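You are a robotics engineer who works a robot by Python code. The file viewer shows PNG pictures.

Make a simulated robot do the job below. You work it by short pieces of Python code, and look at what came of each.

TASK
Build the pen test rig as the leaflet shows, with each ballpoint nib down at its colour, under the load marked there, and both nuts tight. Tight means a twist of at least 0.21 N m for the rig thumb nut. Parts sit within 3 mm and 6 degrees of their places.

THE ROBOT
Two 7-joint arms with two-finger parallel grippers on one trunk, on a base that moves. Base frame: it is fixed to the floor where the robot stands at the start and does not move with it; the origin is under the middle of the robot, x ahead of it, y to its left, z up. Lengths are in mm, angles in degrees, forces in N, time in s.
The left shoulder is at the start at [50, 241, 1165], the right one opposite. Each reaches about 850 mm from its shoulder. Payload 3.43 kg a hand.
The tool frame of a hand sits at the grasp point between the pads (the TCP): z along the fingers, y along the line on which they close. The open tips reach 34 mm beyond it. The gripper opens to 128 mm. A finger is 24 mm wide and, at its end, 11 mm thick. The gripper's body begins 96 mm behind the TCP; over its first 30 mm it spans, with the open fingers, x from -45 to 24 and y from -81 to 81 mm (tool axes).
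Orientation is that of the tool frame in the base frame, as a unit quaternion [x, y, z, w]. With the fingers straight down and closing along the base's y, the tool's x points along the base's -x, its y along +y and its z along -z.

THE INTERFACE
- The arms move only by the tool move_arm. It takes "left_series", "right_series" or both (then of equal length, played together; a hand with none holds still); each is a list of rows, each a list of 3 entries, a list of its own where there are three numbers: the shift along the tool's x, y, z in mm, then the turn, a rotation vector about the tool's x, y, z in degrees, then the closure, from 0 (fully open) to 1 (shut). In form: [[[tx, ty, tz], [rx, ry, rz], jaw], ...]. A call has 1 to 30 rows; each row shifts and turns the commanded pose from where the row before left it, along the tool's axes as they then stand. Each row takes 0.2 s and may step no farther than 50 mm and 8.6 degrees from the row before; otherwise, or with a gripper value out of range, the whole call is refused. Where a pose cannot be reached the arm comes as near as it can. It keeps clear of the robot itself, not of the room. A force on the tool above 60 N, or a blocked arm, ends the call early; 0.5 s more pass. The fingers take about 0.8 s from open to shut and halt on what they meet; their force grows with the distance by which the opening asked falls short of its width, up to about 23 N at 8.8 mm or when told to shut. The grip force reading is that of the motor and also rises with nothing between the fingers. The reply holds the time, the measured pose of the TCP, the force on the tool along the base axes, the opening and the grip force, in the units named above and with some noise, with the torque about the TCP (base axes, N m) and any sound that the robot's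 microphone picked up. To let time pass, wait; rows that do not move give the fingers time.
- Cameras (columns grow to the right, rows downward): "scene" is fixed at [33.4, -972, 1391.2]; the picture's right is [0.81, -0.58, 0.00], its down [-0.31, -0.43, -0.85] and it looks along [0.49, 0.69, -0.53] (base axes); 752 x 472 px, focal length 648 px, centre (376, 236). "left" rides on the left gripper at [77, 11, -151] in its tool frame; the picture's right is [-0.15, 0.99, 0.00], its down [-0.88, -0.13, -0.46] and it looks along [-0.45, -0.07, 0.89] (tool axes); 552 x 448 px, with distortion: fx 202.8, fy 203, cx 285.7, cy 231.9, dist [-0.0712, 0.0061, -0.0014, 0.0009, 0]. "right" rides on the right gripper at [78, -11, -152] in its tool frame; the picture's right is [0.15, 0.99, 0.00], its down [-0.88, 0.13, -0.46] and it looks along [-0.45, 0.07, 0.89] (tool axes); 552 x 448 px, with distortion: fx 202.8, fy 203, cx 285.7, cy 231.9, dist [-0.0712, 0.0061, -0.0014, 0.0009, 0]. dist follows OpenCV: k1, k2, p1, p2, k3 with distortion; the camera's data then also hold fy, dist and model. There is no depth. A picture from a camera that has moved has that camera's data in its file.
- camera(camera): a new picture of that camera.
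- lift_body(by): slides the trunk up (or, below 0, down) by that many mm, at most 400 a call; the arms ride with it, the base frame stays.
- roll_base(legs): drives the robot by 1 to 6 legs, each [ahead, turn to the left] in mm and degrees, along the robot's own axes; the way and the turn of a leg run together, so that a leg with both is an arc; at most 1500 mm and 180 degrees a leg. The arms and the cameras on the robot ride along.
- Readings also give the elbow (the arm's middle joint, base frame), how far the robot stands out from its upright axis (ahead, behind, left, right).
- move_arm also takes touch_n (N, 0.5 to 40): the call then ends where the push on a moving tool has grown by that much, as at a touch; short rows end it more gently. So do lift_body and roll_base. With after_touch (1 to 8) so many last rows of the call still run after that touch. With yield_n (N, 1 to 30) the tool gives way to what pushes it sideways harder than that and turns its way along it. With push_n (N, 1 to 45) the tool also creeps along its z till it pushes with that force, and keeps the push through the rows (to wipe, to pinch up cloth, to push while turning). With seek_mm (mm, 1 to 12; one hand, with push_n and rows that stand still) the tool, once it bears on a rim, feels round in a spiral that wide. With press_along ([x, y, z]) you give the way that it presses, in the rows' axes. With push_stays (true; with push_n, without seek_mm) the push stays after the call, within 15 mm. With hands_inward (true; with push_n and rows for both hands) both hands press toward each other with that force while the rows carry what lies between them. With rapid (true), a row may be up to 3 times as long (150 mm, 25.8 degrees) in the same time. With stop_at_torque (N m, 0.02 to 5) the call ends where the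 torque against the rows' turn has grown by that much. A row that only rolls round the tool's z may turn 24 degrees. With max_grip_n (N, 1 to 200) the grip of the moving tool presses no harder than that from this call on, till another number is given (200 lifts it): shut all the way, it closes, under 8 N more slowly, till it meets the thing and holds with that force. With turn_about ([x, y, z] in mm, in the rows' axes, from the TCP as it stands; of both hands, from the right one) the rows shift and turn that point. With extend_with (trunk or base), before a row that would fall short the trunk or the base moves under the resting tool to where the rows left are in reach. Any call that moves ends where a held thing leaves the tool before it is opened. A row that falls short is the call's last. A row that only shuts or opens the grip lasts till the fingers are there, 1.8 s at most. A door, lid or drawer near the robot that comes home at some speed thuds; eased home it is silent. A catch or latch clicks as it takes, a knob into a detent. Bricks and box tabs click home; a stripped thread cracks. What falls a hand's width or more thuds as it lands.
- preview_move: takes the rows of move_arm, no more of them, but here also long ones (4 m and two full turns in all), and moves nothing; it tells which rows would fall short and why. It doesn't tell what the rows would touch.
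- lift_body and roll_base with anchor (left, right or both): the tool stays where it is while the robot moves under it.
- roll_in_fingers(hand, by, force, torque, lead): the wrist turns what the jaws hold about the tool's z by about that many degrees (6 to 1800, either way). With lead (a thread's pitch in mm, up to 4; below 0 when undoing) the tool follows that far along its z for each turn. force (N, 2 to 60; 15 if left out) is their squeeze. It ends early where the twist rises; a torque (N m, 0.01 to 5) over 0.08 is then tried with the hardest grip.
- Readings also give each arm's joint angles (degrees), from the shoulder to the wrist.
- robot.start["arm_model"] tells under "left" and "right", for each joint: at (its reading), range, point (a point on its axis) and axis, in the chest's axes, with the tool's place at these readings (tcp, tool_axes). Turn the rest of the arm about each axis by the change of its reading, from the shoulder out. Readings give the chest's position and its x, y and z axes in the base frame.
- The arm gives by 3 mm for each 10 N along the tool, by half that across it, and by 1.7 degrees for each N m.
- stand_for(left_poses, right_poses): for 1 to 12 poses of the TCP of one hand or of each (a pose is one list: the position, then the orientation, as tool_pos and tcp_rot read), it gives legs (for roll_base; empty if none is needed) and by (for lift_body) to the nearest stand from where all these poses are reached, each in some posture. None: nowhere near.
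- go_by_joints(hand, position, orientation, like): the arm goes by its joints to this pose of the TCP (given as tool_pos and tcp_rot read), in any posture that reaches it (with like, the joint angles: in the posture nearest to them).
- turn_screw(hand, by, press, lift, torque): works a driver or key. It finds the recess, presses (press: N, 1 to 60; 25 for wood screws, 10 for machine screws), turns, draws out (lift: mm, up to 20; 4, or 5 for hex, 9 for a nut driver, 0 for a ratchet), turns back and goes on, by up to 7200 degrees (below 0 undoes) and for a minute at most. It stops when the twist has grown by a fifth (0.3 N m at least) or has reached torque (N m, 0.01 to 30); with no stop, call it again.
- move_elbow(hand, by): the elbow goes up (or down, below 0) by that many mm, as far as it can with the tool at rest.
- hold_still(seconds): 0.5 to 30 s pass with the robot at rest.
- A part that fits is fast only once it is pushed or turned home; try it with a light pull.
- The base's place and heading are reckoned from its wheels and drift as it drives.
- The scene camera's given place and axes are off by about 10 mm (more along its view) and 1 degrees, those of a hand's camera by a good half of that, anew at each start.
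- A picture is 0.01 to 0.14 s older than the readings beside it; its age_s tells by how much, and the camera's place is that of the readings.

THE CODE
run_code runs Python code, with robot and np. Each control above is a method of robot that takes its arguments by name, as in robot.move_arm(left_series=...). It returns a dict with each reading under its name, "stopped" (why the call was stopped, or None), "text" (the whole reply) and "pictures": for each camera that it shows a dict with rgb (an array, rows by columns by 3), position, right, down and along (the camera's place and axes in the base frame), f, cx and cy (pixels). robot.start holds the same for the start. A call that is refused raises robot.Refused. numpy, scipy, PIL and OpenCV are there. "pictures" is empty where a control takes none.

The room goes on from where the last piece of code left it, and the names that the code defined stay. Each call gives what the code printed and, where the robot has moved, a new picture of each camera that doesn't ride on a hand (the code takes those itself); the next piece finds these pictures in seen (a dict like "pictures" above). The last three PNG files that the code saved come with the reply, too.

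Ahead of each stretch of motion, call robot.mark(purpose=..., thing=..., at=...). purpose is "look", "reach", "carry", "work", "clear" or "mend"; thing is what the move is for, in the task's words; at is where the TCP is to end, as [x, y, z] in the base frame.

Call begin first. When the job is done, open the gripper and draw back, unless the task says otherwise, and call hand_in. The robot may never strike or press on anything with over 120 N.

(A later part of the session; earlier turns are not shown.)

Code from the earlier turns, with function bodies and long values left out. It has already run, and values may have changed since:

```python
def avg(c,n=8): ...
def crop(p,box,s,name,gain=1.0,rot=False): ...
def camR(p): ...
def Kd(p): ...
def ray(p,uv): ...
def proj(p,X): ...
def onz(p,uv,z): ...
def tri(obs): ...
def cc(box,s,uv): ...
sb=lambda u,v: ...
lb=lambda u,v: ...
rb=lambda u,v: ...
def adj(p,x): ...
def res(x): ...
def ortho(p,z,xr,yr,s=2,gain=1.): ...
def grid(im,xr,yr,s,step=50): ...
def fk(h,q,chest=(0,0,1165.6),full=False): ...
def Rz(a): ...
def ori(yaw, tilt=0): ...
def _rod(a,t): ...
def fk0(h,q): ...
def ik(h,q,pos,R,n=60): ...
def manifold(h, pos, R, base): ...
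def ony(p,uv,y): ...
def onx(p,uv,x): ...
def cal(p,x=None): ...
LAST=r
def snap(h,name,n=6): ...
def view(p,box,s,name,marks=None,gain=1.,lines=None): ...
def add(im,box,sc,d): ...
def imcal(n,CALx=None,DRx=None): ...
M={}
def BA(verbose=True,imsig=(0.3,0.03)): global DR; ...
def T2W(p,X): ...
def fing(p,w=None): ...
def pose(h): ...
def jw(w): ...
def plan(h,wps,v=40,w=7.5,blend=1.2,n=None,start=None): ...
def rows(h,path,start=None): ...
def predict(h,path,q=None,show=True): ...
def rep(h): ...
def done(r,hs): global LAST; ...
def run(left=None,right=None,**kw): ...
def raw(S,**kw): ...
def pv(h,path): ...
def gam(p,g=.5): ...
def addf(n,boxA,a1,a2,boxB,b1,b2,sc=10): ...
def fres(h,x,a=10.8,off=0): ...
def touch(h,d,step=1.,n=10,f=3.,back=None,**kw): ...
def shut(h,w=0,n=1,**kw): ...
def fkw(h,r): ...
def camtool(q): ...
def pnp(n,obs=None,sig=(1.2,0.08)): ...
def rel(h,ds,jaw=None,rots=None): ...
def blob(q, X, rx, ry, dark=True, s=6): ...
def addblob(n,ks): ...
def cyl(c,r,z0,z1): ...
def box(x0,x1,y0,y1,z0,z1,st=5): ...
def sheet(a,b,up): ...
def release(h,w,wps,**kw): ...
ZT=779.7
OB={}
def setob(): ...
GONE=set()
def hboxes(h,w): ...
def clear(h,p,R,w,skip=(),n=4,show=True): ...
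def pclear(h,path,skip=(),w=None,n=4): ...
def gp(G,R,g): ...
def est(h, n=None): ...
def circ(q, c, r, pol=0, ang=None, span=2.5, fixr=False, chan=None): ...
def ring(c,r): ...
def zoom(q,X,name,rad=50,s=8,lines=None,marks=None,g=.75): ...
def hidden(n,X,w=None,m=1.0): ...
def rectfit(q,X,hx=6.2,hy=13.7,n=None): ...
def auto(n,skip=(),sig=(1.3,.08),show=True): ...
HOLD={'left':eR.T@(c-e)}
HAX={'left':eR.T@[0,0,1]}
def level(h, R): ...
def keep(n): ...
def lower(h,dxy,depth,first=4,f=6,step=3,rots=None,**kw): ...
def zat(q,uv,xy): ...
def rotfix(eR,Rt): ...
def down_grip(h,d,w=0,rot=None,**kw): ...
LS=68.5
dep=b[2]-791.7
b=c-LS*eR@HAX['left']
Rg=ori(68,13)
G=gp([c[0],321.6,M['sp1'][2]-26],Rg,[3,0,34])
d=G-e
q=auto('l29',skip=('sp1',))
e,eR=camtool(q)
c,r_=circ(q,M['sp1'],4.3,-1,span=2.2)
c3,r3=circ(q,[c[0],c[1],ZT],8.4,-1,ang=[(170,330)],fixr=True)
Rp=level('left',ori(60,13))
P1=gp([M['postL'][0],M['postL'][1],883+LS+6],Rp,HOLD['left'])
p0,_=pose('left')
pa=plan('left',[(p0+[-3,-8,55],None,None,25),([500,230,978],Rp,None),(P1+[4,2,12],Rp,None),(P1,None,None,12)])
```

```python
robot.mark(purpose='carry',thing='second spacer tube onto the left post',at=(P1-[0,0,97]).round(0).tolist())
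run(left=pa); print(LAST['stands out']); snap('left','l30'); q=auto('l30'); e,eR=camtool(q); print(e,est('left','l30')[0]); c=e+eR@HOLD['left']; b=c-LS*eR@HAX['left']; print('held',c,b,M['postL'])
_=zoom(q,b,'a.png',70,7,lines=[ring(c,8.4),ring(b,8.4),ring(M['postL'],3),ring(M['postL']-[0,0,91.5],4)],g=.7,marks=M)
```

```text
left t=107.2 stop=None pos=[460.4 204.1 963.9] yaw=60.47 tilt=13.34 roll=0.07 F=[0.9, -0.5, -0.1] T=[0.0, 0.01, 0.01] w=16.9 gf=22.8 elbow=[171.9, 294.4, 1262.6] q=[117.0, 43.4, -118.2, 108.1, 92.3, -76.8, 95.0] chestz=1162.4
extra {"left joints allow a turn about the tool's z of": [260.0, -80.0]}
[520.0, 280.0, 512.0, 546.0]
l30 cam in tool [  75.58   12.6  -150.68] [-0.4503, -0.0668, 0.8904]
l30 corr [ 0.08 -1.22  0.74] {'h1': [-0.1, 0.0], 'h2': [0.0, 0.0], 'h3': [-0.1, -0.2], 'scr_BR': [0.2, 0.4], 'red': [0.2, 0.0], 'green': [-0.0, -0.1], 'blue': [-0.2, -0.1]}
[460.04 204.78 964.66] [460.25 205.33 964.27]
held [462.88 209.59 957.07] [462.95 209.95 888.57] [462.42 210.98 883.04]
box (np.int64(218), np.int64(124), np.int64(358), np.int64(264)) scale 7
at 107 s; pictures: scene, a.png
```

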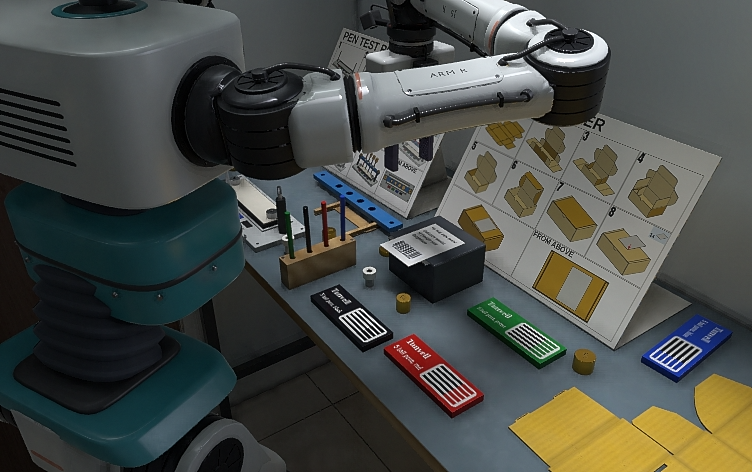

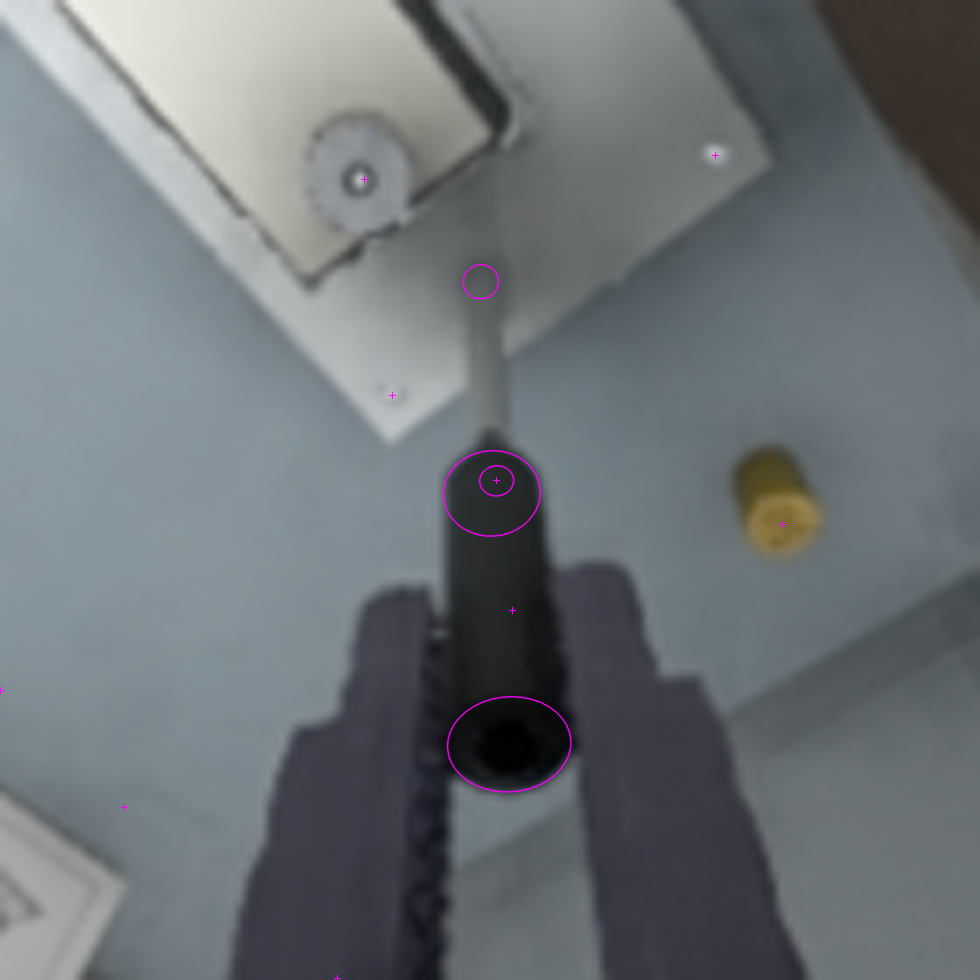

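```python
d=M['postL']-b; dep=b[2]-791.5
r=raw({'left':rel('left',[[d[0],d[1],-2]]+[[0,0,-3]]*7+[[0,0,-(dep-23-4)/14]]*14+[[0,0,-2]]*4)},touch_n=6)
snap('left','l31'); q=auto('l31'); e,eR=camtool(q); c=e+eR@HOLD['left']; b=c-LS*eR@HAX['left']; print('held',c,b,M['postL'])
_=zoom(q,c-[0,0,20],'a.png',70,7,lines=[ring(c,8.4),ring(b,8.4)],g=.7,marks=M)
```

```text
left t=113.0 stop=stopped in row 26 (left hand): the force on the tool changed by as much as was asked; the commanded pose now lies on the row's line, as far along as the tool got pos=[459.5 205.2 868.6] yaw=60.32 tilt=13.33 roll=0.09 F=[-0.4, 0.1, 0.7] T=[0.0, 0.02, 0.01] w=16.9 gf=23.4 elbow=[195.5, 295.4, 1221.5] q=[107.4, 41.2, -124.2, 107.4, 82.1, -66.7, 100.5] chestz=1160.4
extra {"left joints allow a turn about the tool's z of": [270.0, -70.0], 'stopped in row 26 (left hand)': "the force on the tool changed by as much as was asked; the commanded pose now lies on the row's line, as far along as the tool got"}
l31 cam in tool [  76.33   13.08 -150.02] [-0.4499, -0.0679, 0.8904]
l31 corr [ 0.4  -1.52  0.6 ] {'red': [0.1, 0.0], 'green': [-0.0, -0.1], 'blue': [-0.1, 0.1]}
held [461.63 210.02 860.75] [461.78 210.26 792.25] [462.42 210.98 883.04]
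box (np.int64(219), np.int64(148), np.int64(359), np.int64(288)) scale 7
at 113 s; pictures: scene, a.png
```

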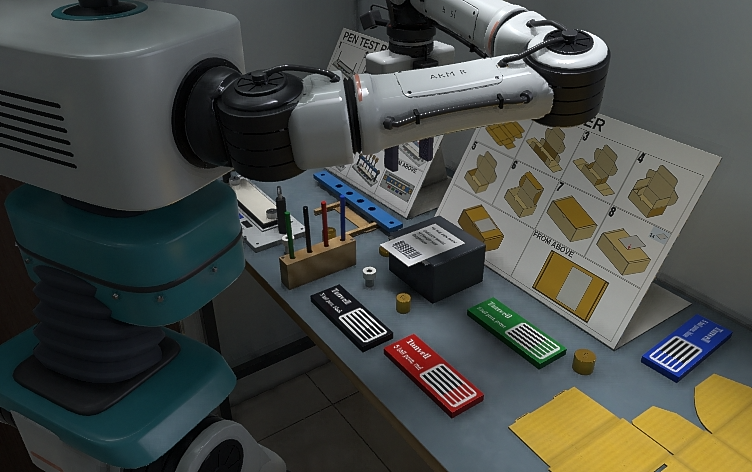

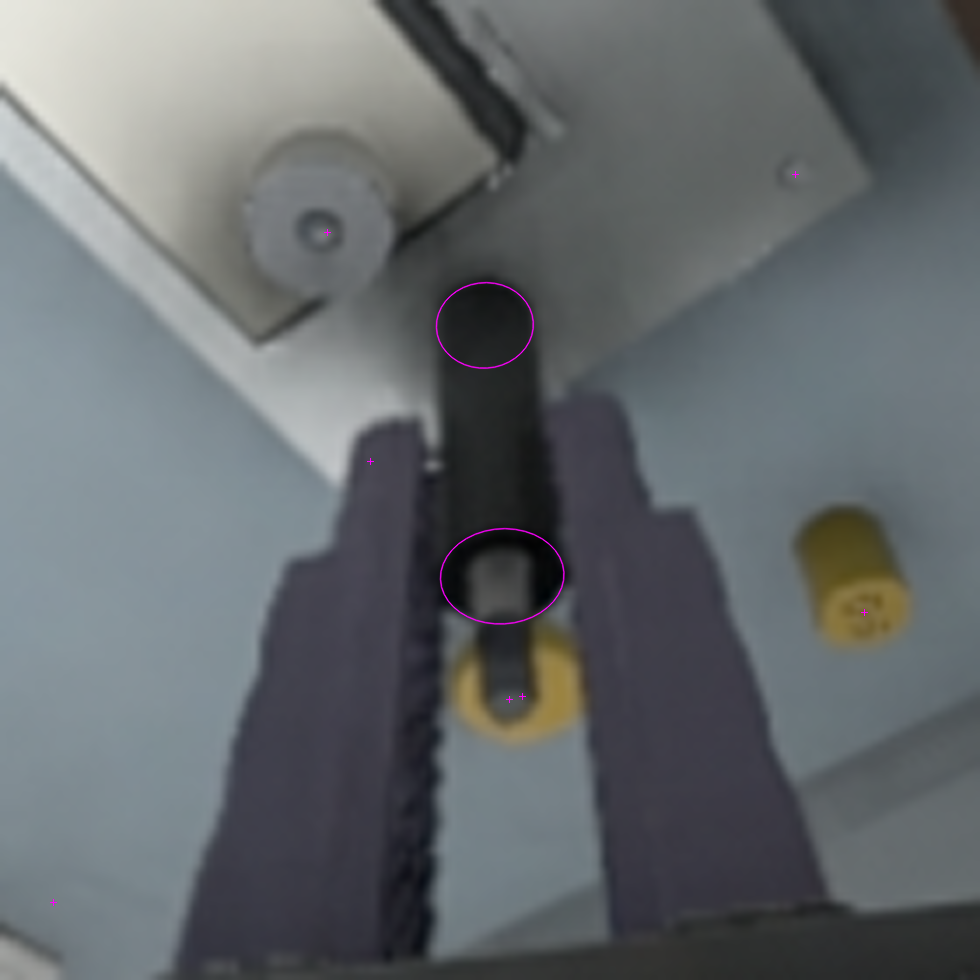

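```python
OB['spL']=cyl(M['postL'],8.4,792,860)
BC=(M['barL']+M['barR'])/2; v=M['barL']-M['barR']; by=np.degrees(np.arctan2(v[1],v[0])); print(BC,by)
Rg=ori(by,0); G=np.array([BC[0],BC[1]-1.5,792+34]); clear('left',G,Rg,47,skip=('bar',))
p0,_=pose('left')
robot.mark(purpose='clear',thing='second spacer tube',at=(p0+[0,0,65]).round(0).tolist())
shut('left',31)
robot.mark(purpose='reach',thing='blue bar',at=G.round(0).tolist())
pa=plan('left',[(p0+[0,0,68],None,None,28),([560,80,935],ori(78,5),47),(G+[-6,6,70],Rg,47),(G+[0,0,38],None,None,20)]); predict('left',pa); pclear('left',pa[1:]); pv('left',pa)
run(left=pa); snap('left','l32'); q=auto('l32'); e,eR=camtool(q); print(e,est('left','l32')[0])
_=view(gam(q,.8),(130,0,430,300),3.5,'a.png',M)
```

```text
[638.19 -14.21 799.71] 90.25031626425552
clear [('rack', (2.0, 'tip1')), ('table', (12.3, 'tip-1')), ('leaflet', (17.9, 'tip-1')), ('wC', (90.1, 'fing1'))]
left t=113.8 stop=None pos=[460.  207.5 867.2] yaw=60.42 tilt=13.23 roll=0.14 F=[0.5, -0.3, -0.4] T=[0.0, 0.03, 0.0] w=31.0 gf=0.1 elbow=[195.7, 297.3, 1217.0] q=[105.8, 41.7, -122.7, 107.0, 81.2, -67.6, 100.2] chestz=1162.7
extra {"left joints allow a turn about the tool's z of": [270.0, -70.0]}
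left elbow end [ 369.  101. 1168.] ymax 297.0 zmin 1168.0 q end [  92.   -8. -111.   48.  106.  -76.  117.] margin [58. 15. 25. 36. 57. 37. 53.]
path clear [('postL', (11.4, 'tip-1', 0)), ('spL', (12.0, 'tip-1', 0)), ('bar', (30.9, 'tip1', 11)), ('leaflet', (36.6, 'tip-1', 11))]
preview every row is in reach
left t=117.0 stop=None pos=[636.8 -19.6 864.9] yaw=90.00 tilt=-0.08 roll=0.08 F=[-0.4, -0.1, -0.2] T=[-0.02, -0.02, 0.01] w=46.9 gf=0.1 elbow=[369.8, 103.4, 1167.1] q=[92.8, -7.5, -110.5, 49.6, 106.0, -76.1, 118.2] chestz=1157.8
extra {"left joints allow a turn about the tool's z of": [290.0, -50.0]}
l32 cam in tool [  74.91   11.61 -150.68] [-0.4512, -0.0668, 0.89]
l32 corr [ 0.08 -1.79  0.23] {'bushB': [0.0, -0.1], 'bushC': [-0.2, -0.0], 'barR': [-0.1, -0.1], 'h0': [0.2, 0.1], 'h1': [0.1, -0.2], 'h2': [0.0, -0.0], 'h3': [0.1, -0.1], 'scr_FR': [-0.3, 0.6], 'scr_BR': [0.1, 0.3], 'black': [-0.0, -0.0]}
[636.57 -19.27 864.84] [636.63 -18.77 864.24]
at 117 s; pictures: scene, a.png
```

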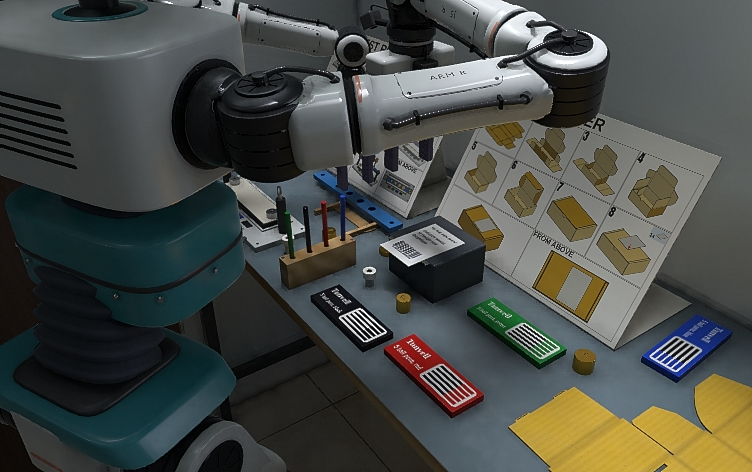

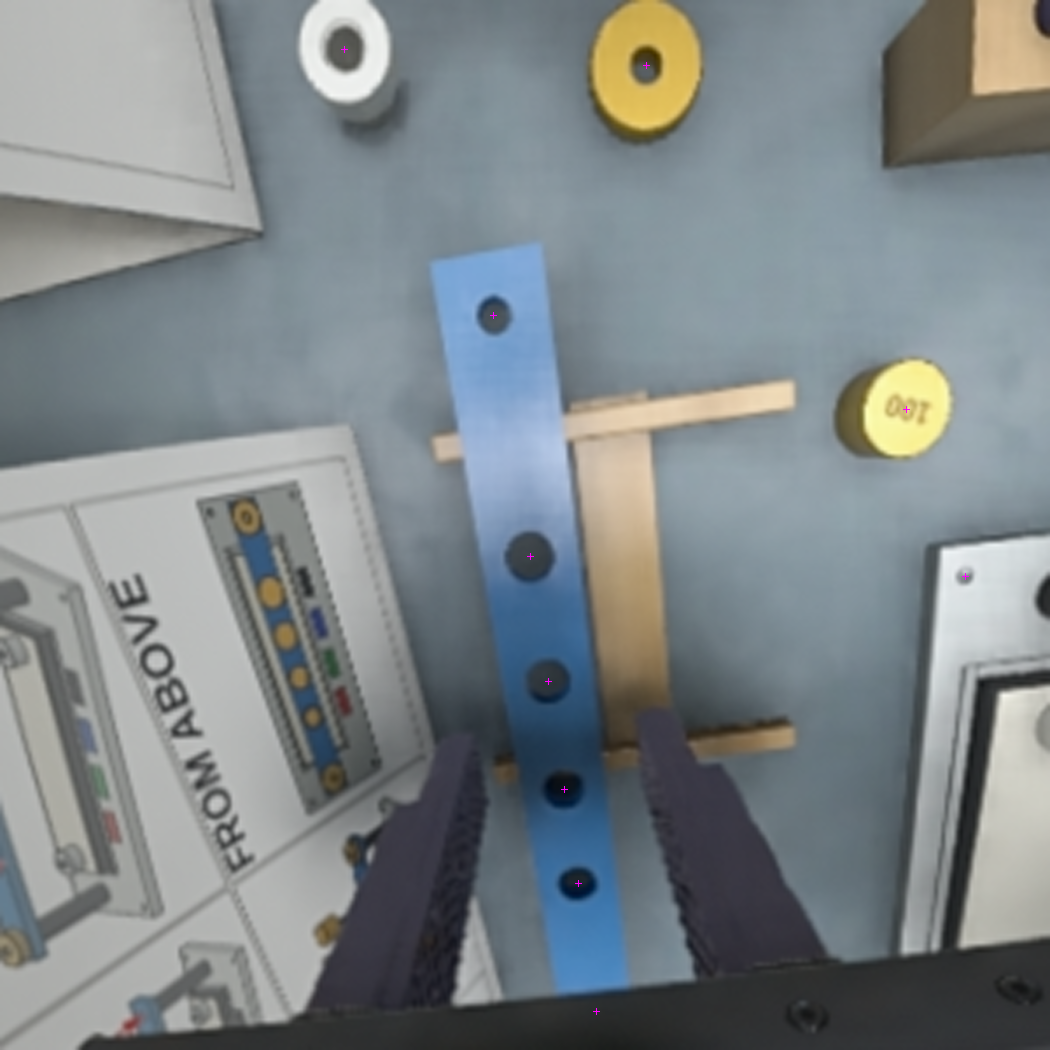

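```python
keep('l32'); add('l32',(130,0),3.5,dict(nutR=(646,65),wC=(907,408)))
d=np.array([BC[0],BC[1]-2,825.8])-e; print(d,rotfix(eR,Rg))
down_grip('left',d,rot=rotfix(eR,Rg))
snap('left','l33'); q=auto('l33',skip=('barL','barR','h0','h1','h2','h3')); e,eR=camtool(q); print(e,est('left','l33')[0])
HB={}
for k,r0 in (('barR',4.5),('h3',7.3),('h2',7.3),('h1',7.3),('h0',7.3)):
    c,r_=circ(q,M[k],r0,0,span=2.5); HB[k]=eR.T@(c-e)
print(HB); HAX['left']=eR.T@[0,0,1]
_=view(gam(q,.8),(130,0,430,300),3.5,'a.png',M,lines=[ring(e+eR@v,4.5 if k=='barR' else 7.3) for k,v in HB.items()])
```

```text
[  1.62   3.05 -39.04] [0.07 0.04 0.24]
left t=119.1 stop=None pos=[636.7 -15.  824.9] yaw=90.16 tilt=0.00 roll=0.32 F=[-0.3, 0.1, 3.0] T=[-0.02, 0.02, 0.02] w=29.6 gf=23.6 elbow=[372.0, 96.1, 1141.4] q=[87.9, -8.7, -111.4, 45.6, 103.7, -73.9, 116.3] chestz=1157.8
extra {"left joints allow a turn about the tool's z of": [290.0, -60.0]}
l33 cam in tool [  76.47   10.47 -151.44] [-0.4502, -0.0681, 0.8903]
l33 corr [ 0.1  -0.19  0.5 ] {'bushB': [0.1, -0.3], 'scr_FR': [-0.3, 0.1], 'scr_BR': [0.0, 0.1]}
[637.78 -14.71 825.84] [637.23 -14.72 824.53]
circle [ 637.99 -138.88  799.7 ] d=9.08 inl 72 / 72
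circle [637.86 -73.85 799.78] d=15.00 inl 72 / 72
circle [637.81 -33.93 799.74] d=14.86 inl 72 / 72
circle [637.66   6.12 799.69] d=14.31 inl 51 / 72
circle [637.7   46.17 799.74] d=13.65 inl 66 / 72
{'barR': array([124.17,  -0.29,  26.16]), 'h3': array([59.14, -0.17, 26.07]), 'h2': array([19.22, -0.14, 26.1 ]), 'h1': array([-20.83,   0.01,  26.15]), 'h0': array([-60.88,  -0.04,  26.1 ])}
at 119 s; pictures: scene, a.png
```

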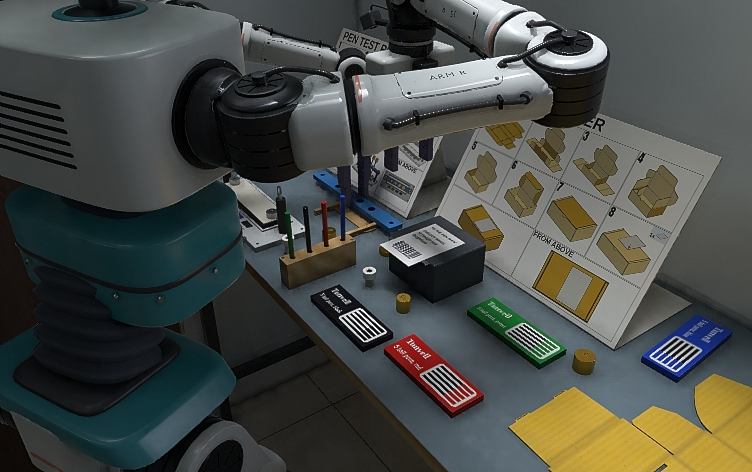

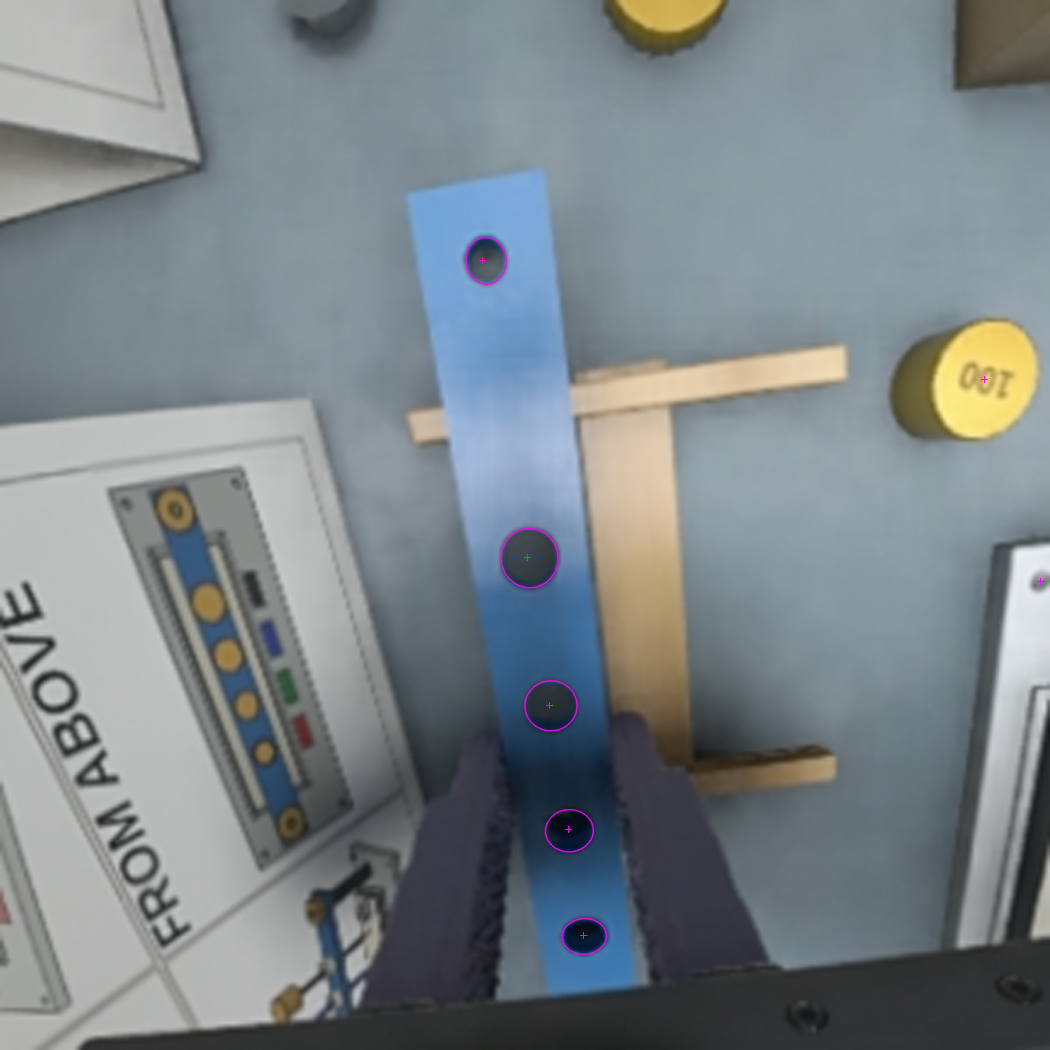

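```python
for k in ('barL','barR','h0','h1','h2','h3'): GONE.add(k)
OB.pop('bar')
BA(verbose=False,imsig=(1,0.04))
print({k:M[k] for k in ('postL','postR','black','red','scr_FR','scr_BR','scr_FL','scr_BL')})
HR=HB['barR']; HL=np.array([HR[0]-250,0.1,26.1]); PC=(M['postL']+M['postR'])/2; v=M['postL']-M['postR']; ry=np.degrees(np.arctan2(v[1],v[0])); print(PC,ry)
Rp=level('left',ori(ry-0.09,0)); P1=gp([PC[0],PC[1],899],Rp,(HR+HL)/2)
robot.mark(purpose='carry',thing='blue bar onto the posts',at=(P1-[0,0,29]).round(0).tolist())
p0,_=pose('left')
pa=plan('left',[(p0+[0,0,40],None,None,18),([590,15,935],Rp,None,32),(P1+[10,-6,16],Rp,None,35),(P1,None,None,12)]); predict('left',pa); pclear('left',pa[1:],w=30); pv('left',pa)
run(left=pa); snap('left','l34'); q=auto('l34'); e,eR=camtool(q); print(e,est('left','l34')[0]); print('held',e+eR@HR,e+eR@HL)
_=view(gam(q,.8),(130,0,430,300),4,'a.png',M,lines=[ring(e+eR@v,4.5 if k=='barR' else 7.3) for k,v in HB.items()])
Sn=avg('scene',3); _=view(Sn,(215,130,325,240),9,'b.png',gain=1.5)
```

```text
cost 105.25429414843717 {'left': array([ -3.36,   1.81, -13.89,   0.05,  -0.08,  -0.45]), 'right': array([-1.  ,  0.96, -0.92,  0.82,  0.34,  0.37]), 'scene': array([  0.87,  -2.4 , -21.25,   0.63,  -0.99,  -0.34])} [ 1.1  -5.18 -0.09]
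{'postL': array([462.28, 211.03, 883.14]), 'postR': array([463.05, -39.23, 883.14]), 'black': array([420.51,  25.47, 790.76]), 'red': array([419.79, 145.35, 790.71]), 'scr_FR': array([406.25, -49.35, 790.78]), 'scr_BR': array([497.4 , -49.04, 790.78]), 'scr_FL': array([405.15, 220.04, 790.72]), 'scr_BL': array([496.19, 220.51, 790.69])}
[462.66  85.9  883.14] 90.17520039706358
left elbow end [ 237.  268. 1235.] ymax 268.0 zmin 1145.0 q end [ 108.   32. -112.  106.  102.  -75.  133.] margin [61. 15. 35. 38. 57. 36. 39.]
path clear [('rack', (25.0, 'tip-1', 0)), ('table', (35.3, 'tip-1', 0)), ('leaflet', (38.0, 'tip-1', 0)), ('postR', (84.5, 'tip1', 6))]
preview every row is in reach
left t=121.9 stop=None pos=[462.8  85.4 924.5] yaw=90.16 tilt=0.00 roll=0.16 F=[-0.3, -0.4, -1.8] T=[-0.01, -0.01, 0.02] w=29.6 gf=23.0 elbow=[238.4, 268.0, 1240.2] q=[108.8, 31.9, -113.2, 106.1, 102.2, -73.5, 132.7] chestz=1161.1
extra {"left joints allow a turn about the tool's z of": [300.0, -40.0]}
l34 cam in tool [  75.97   11.24 -149.57] [-0.4517, -0.0687, 0.8895]
l34 corr [-0.2  -0.13  0.78] {'bushB': [-0.1, -0.2], 'scr_FR': [0.1, 0.5], 'blue': [0.0, -0.1], 'black': [-0.0, 0.0]}
[462.83  86.49 923.98] [462.89  86.01 924.05]
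held [463.21 -37.64 897.65] [462.61 212.36 898.07]
at 122 s; pictures: scene, a.png, b.png
```

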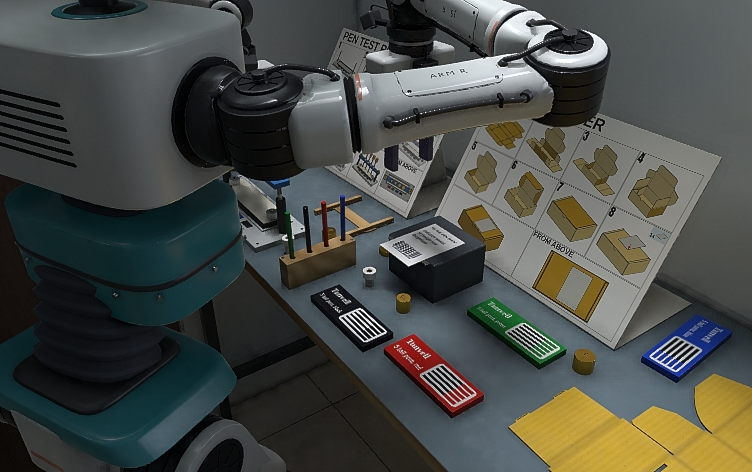

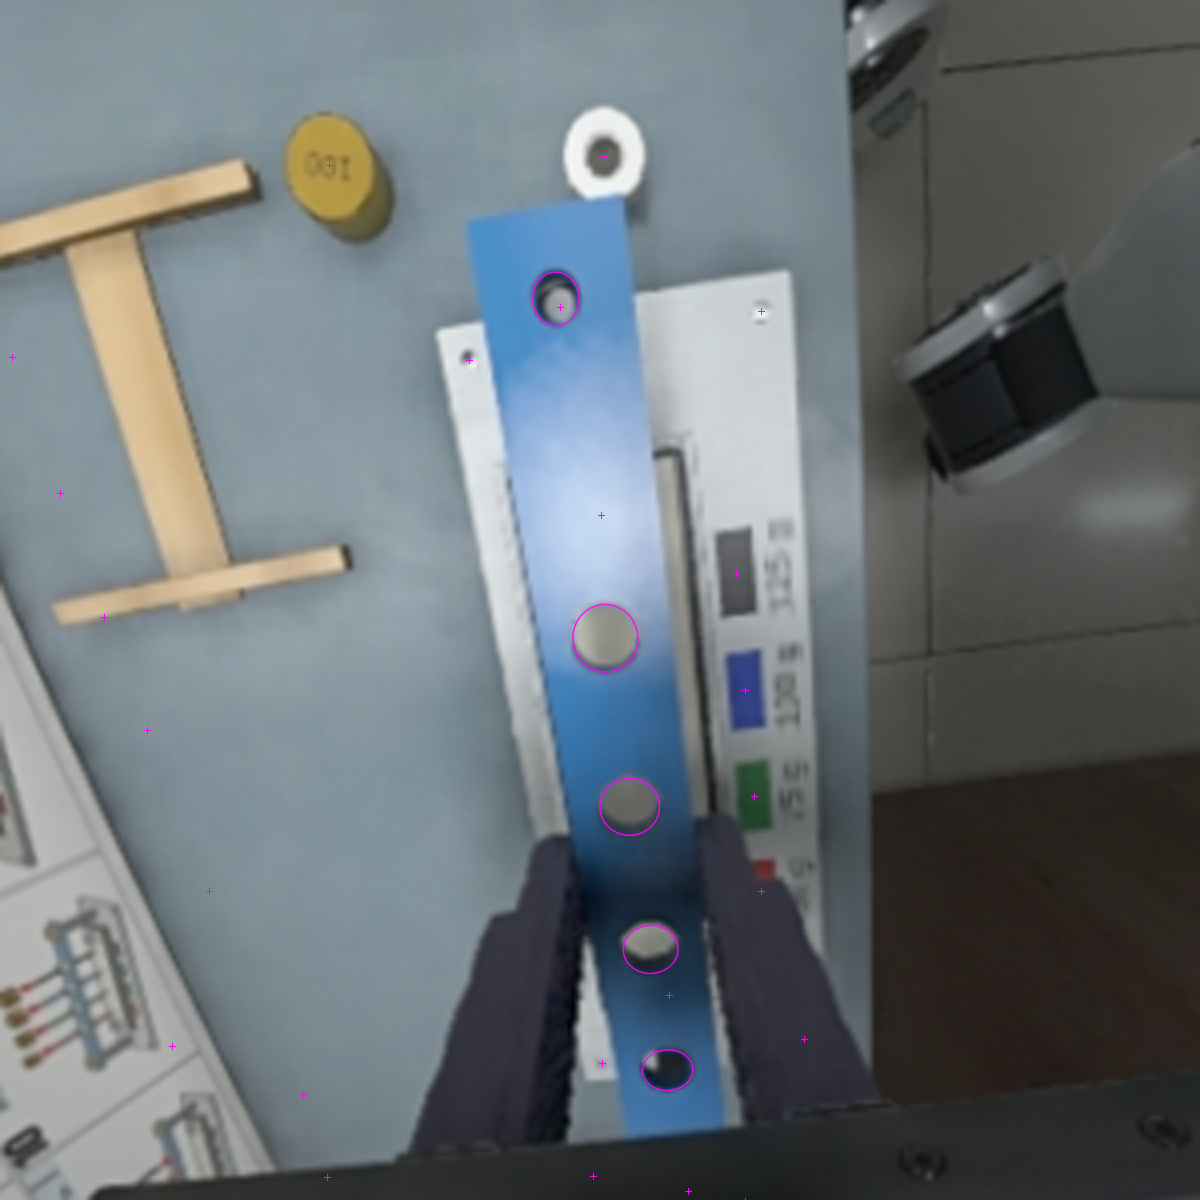

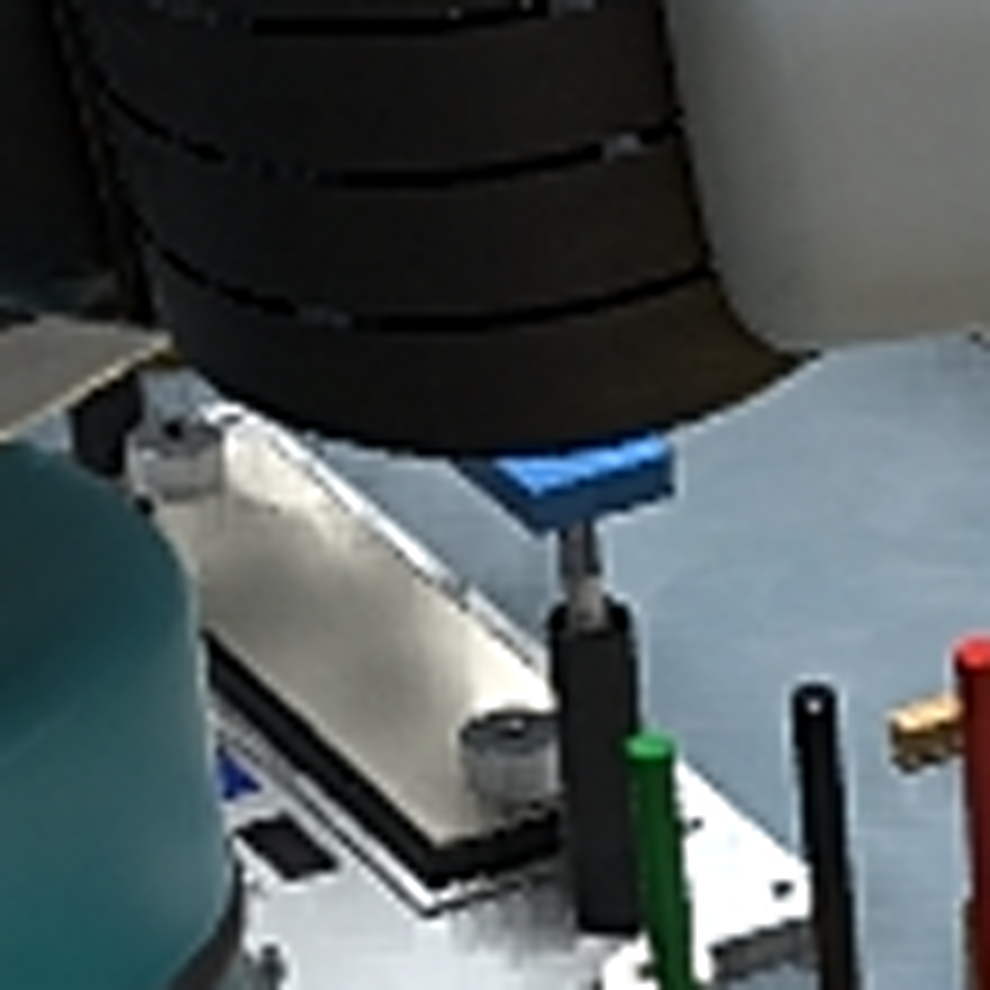

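```python
r=lower('left',[-0.25,-1.1],31,first=2,step=2,f=6)
snap('left','l35'); q=auto('l35'); e,eR=camtool(q); print(e,est('left','l35')[0]); print('held',e+eR@HR,e+eR@HL)
_=view(gam(q,.8),(130,0,430,300),3.5,'a.png',M,lines=[ring(e+eR@v,4.5 if k=='barR' else 7.3) for k,v in HB.items()])
Sn=avg('scene',3); _=view(Sn,(215,130,325,240),9,'b.png',gain=1.5)
```

```text
left t=125.9 stop=stopped in row 16 (left hand): the force on the tool changed by as much as was asked; the commanded pose now lies on the row's line, as far along as the tool got pos=[463.9  83.7 897.8] yaw=90.16 tilt=0.00 roll=0.16 F=[0.1, 0.5, 0.7] T=[0.01, 0.02, 0.0] w=29.6 gf=23.1 elbow=[243.8, 268.5, 1228.6] q=[105.6, 31.1, -114.5, 105.9, 99.0, -71.1, 133.9] chestz=1161.1
extra {"left joints allow a turn about the tool's z of": [300.0, -40.0], 'stopped in row 16 (left hand)': "the force on the tool changed by as much as was asked; the commanded pose now lies on the row's line, as far along as the tool got"}
l35 cam in tool [  74.87   12.63 -149.47] [-0.4499, -0.07, 0.8904]
l35 corr [-0.26 -1.18 -0.01] {'bushB': [-0.1, 0.0], 'blue': [0.0, -0.1], 'black': [0.1, 0.0]}
[462.64  84.52 896.24] [463.05  84.35 896.77]
held [463.12 -39.67 870.18] [462.4  210.32 870.05]
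at 126 s; pictures: scene, a.png, b.png
```

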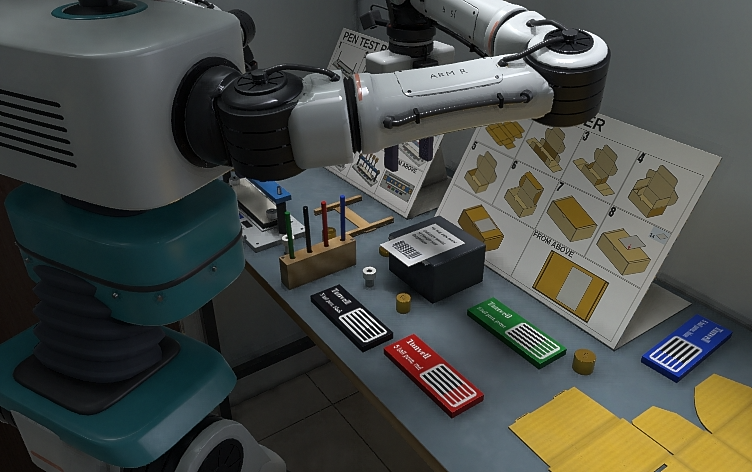

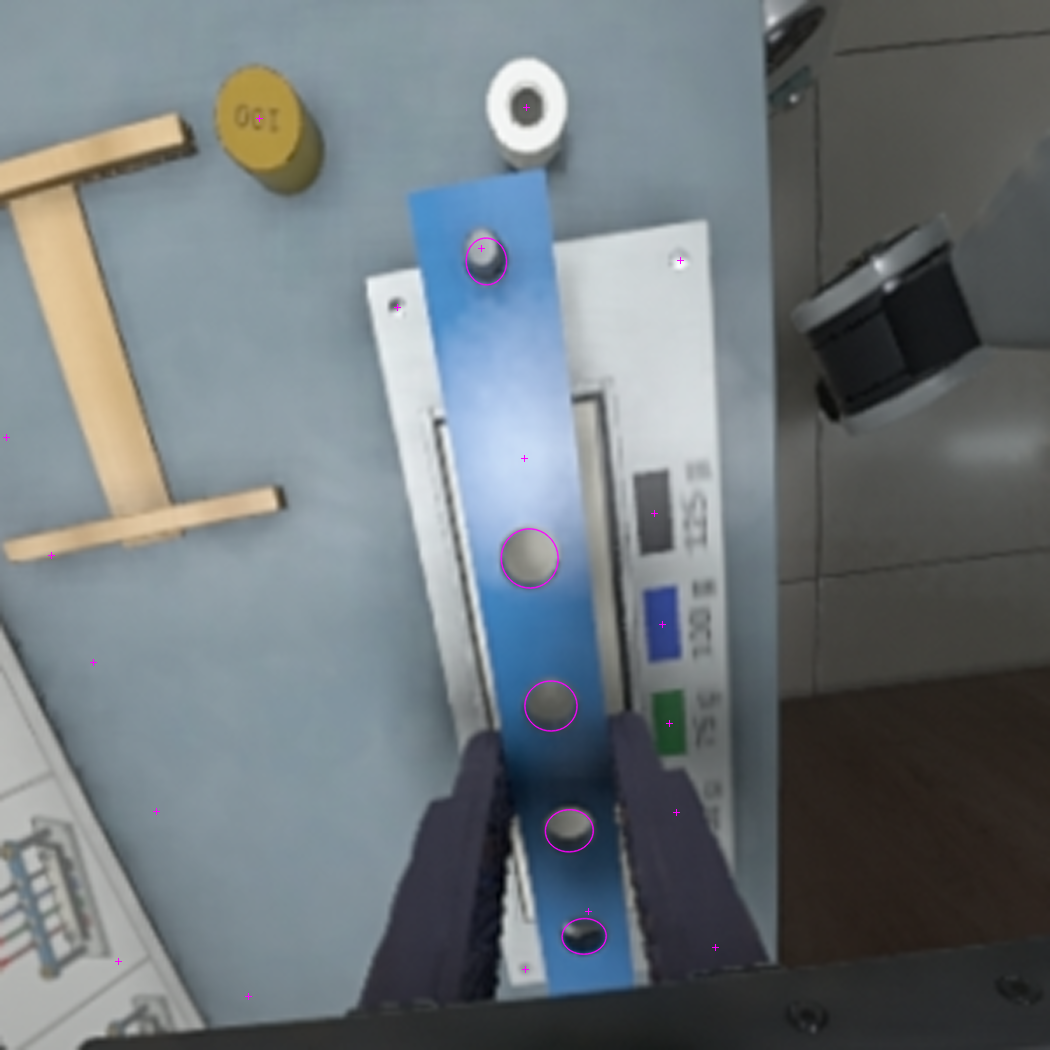

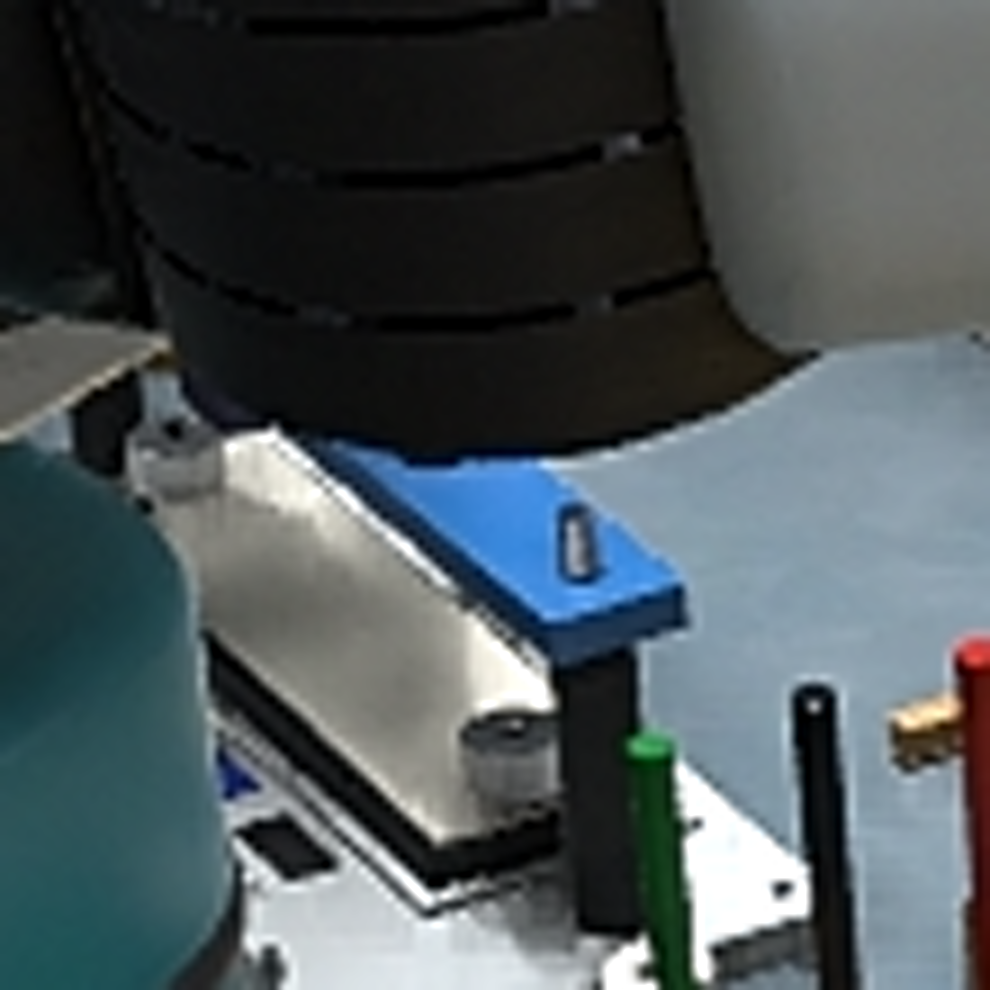

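```python
OB['bar']=box(447.5,478,-55,226,860,870)
Rg=ori(85,0); G=np.array([M['nutL'][0],M['nutL'][1],ZT+1.5+34]); clear('left',G,Rg,42,skip=('nutL',))
p0,_=pose('left')
robot.mark(purpose='clear',thing='blue bar',at=(p0+[0,0,40]).round(0).tolist())
shut('left',44)
robot.mark(purpose='reach',thing='left thumb nut',at=G.round(0).tolist())
pa=plan('left',[(p0+[0,0,42],None,None,25),([508,200,945],Rg,42),(G+[0,-4,85],Rg,42),(G+[0,0,32],None,None,22)]); predict('left',pa); pclear('left',pa[1:]); pv('left',pa)
run(left=pa); snap('left','l36'); q=auto('l36'); e,eR=camtool(q); print(e,est('left','l36')[0])
c,r_=circ(q,M['nutL'],14.1,0)
_=view(gam(q,.8),(130,0,430,300),3.5,'a.png',M,lines=[ring(c,r_)])
```

```text
clear [('table', (1.5, 'tip-1')), ('wL', (23.9, 'fing1')), ('wall', (41.3, 'back')), ('base', (48.4, 'tip1'))]
left t=126.6 stop=None pos=[463.9  83.6 897.8] yaw=90.16 tilt=0.00 roll=0.16 F=[-0.3, -0.3, 0.5] T=[-0.01, 0.01, 0.01] w=44.7 gf=0.1 elbow=[245.8, 265.7, 1228.3] q=[105.6, 31.1, -114.5, 105.9, 99.0, -71.0, 133.9] chestz=1161.1
extra {"left joints allow a turn about the tool's z of": [300.0, -40.0]}
left elbow end [ 225.  287. 1176.] ymax 288.0 zmin 1176.0 q end [  95.   37. -115.   69.  102.  -71.   88.] margin [61. 54. 32. 38. 59. 36. 39.]
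path clear [('postL', (20.6, 'tip1', 4)), ('bar', (22.0, 'tip1', 5)), ('nutL', (25.3, 'tip-1', 9)), ('table', (33.5, 'tip1', 9))]
preview every row is in reach
left t=129.3 stop=None pos=[511.5 290.6 846.1] yaw=84.65 tilt=0.18 roll=-0.32 F=[0.0, 0.0, -0.9] T=[0.02, 0.0, -0.03] w=41.6 gf=0.1 elbow=[225.2, 289.7, 1171.4] q=[93.8, 37.3, -113.0, 69.6, 100.3, -71.4, 88.3] chestz=1163.8
extra {"left joints allow a turn about the tool's z of": [260.0, -80.0]}
l36 cam in tool [  76.69   11.22 -151.2 ] [-0.45, -0.0653, 0.8907]
l36 corr [ 0.43 -0.22 -0.24] {'nutL': [-0.0, 0.0], 'scr_FL': [-0.0, 0.1], 'scr_BL': [0.0, -0.1]}
[511.67 290.62 846.01] [511.63 290.84 846.39]
circle [511.35 289.46 788.75] d=28.91 inl 70 / 72
at 129 s; pictures: scene, a.png
```

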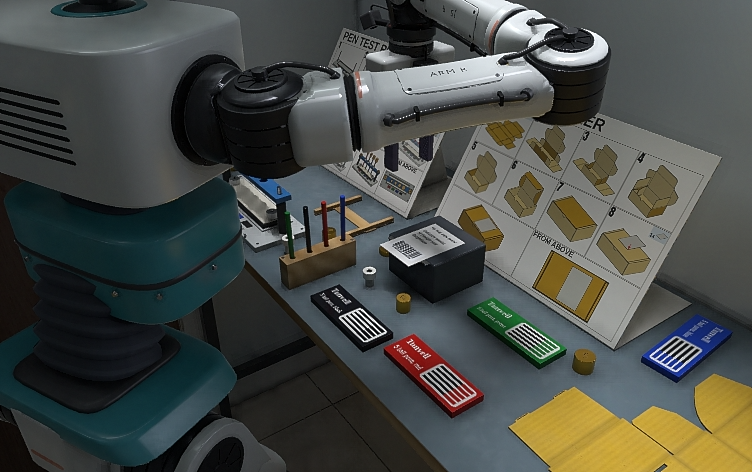

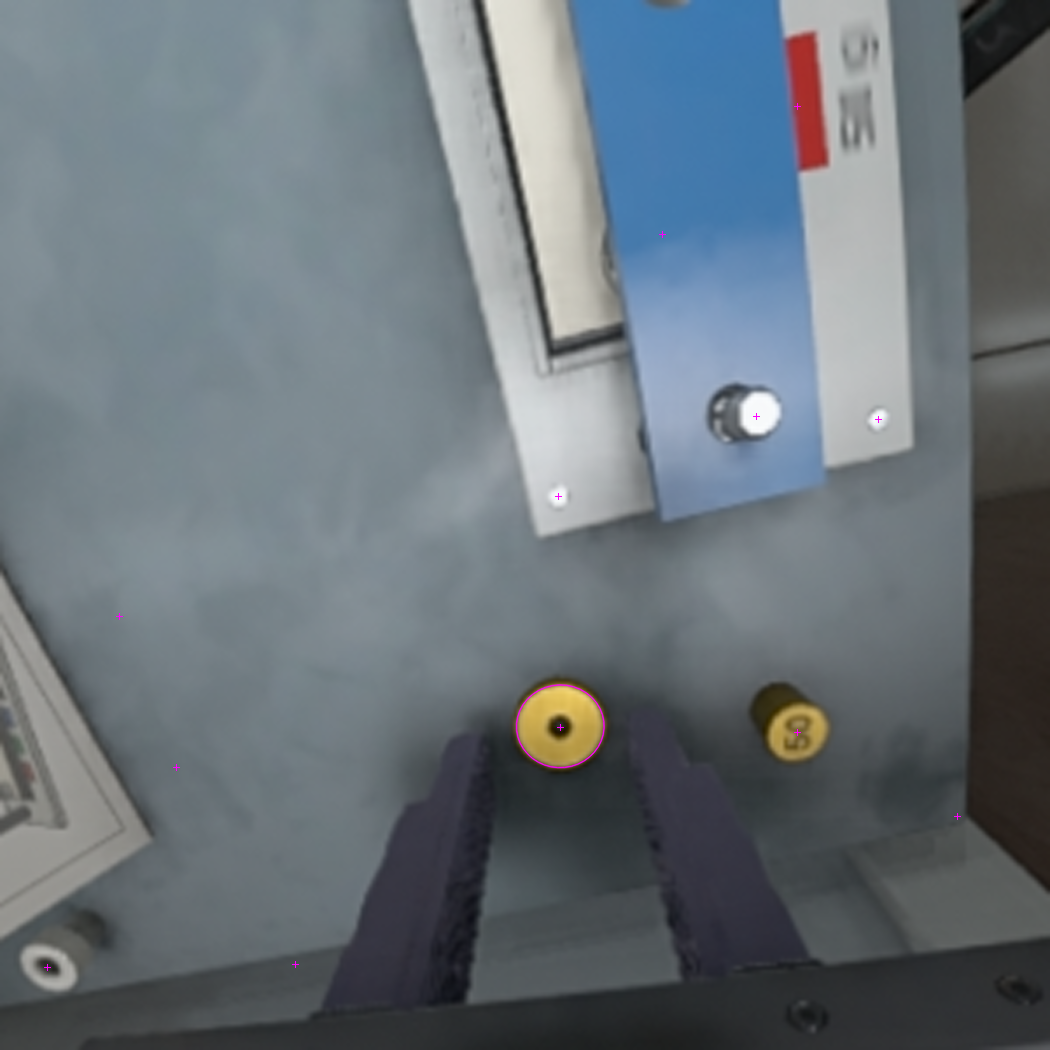

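```python
keep('l36'); add('l36',(130,0),3.5,dict(postL=(759,413),wL=(798,732),bushD=(48,966)))
d=np.array([c[0],c[1],ZT+1.6+34])-e; print(d,rotfix(eR,Rg))
down_grip('left',d,rot=rotfix(eR,Rg))
snap('left','l37'); q=auto('l37',skip=('nutL',)); e,eR=camtool(q); print(e,est('left','l37')[0])
c,r_=circ(q,M['nutL'],4.05,-1,span=2.5); HOLD['left']=eR.T@(c-e); HAX['left']=eR.T@[0,0,1]; print(HOLD,HAX)
_=zoom(q,c,'a.png',50,9,lines=[ring(c,r_),ring(c,14.5)])
```

```text
[ -0.31  -1.16 -30.71] [-0.11  0.33  0.3 ]
left t=131.7 stop=None pos=[509.8 289.3 816. ] yaw=85.22 tilt=-0.02 roll=0.49 F=[0.6, 0.1, -0.2] T=[-0.01, 0.0, 0.01] w=28.7 gf=23.2 elbow=[232.8, 282.8, 1158.9] q=[90.9, 35.8, -114.5, 67.5, 100.4, -68.6, 88.3] chestz=1163.7
extra {"left joints allow a turn about the tool's z of": [260.0, -80.0]}
l37 cam in tool [  76.55   11.23 -150.18] [-0.4511, -0.0679, 0.8898]
l37 corr [-0.13 -0.83 -0.05] {'scr_BL': [-0.0, -0.0]}
[509.83 288.99 815.2 ] [509.89 289.46 815.66]
circle [509.69 288.62 788.75] d=7.35 inl 68 / 72
{'left': array([ 0.39, -0.06, 26.45])} {'left': array([-0.  ,  0.01, -1.  ])}
box (np.int64(239), np.int64(169), np.int64(339), np.int64(269)) scale 9
at 132 s; pictures: scene, a.png
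```

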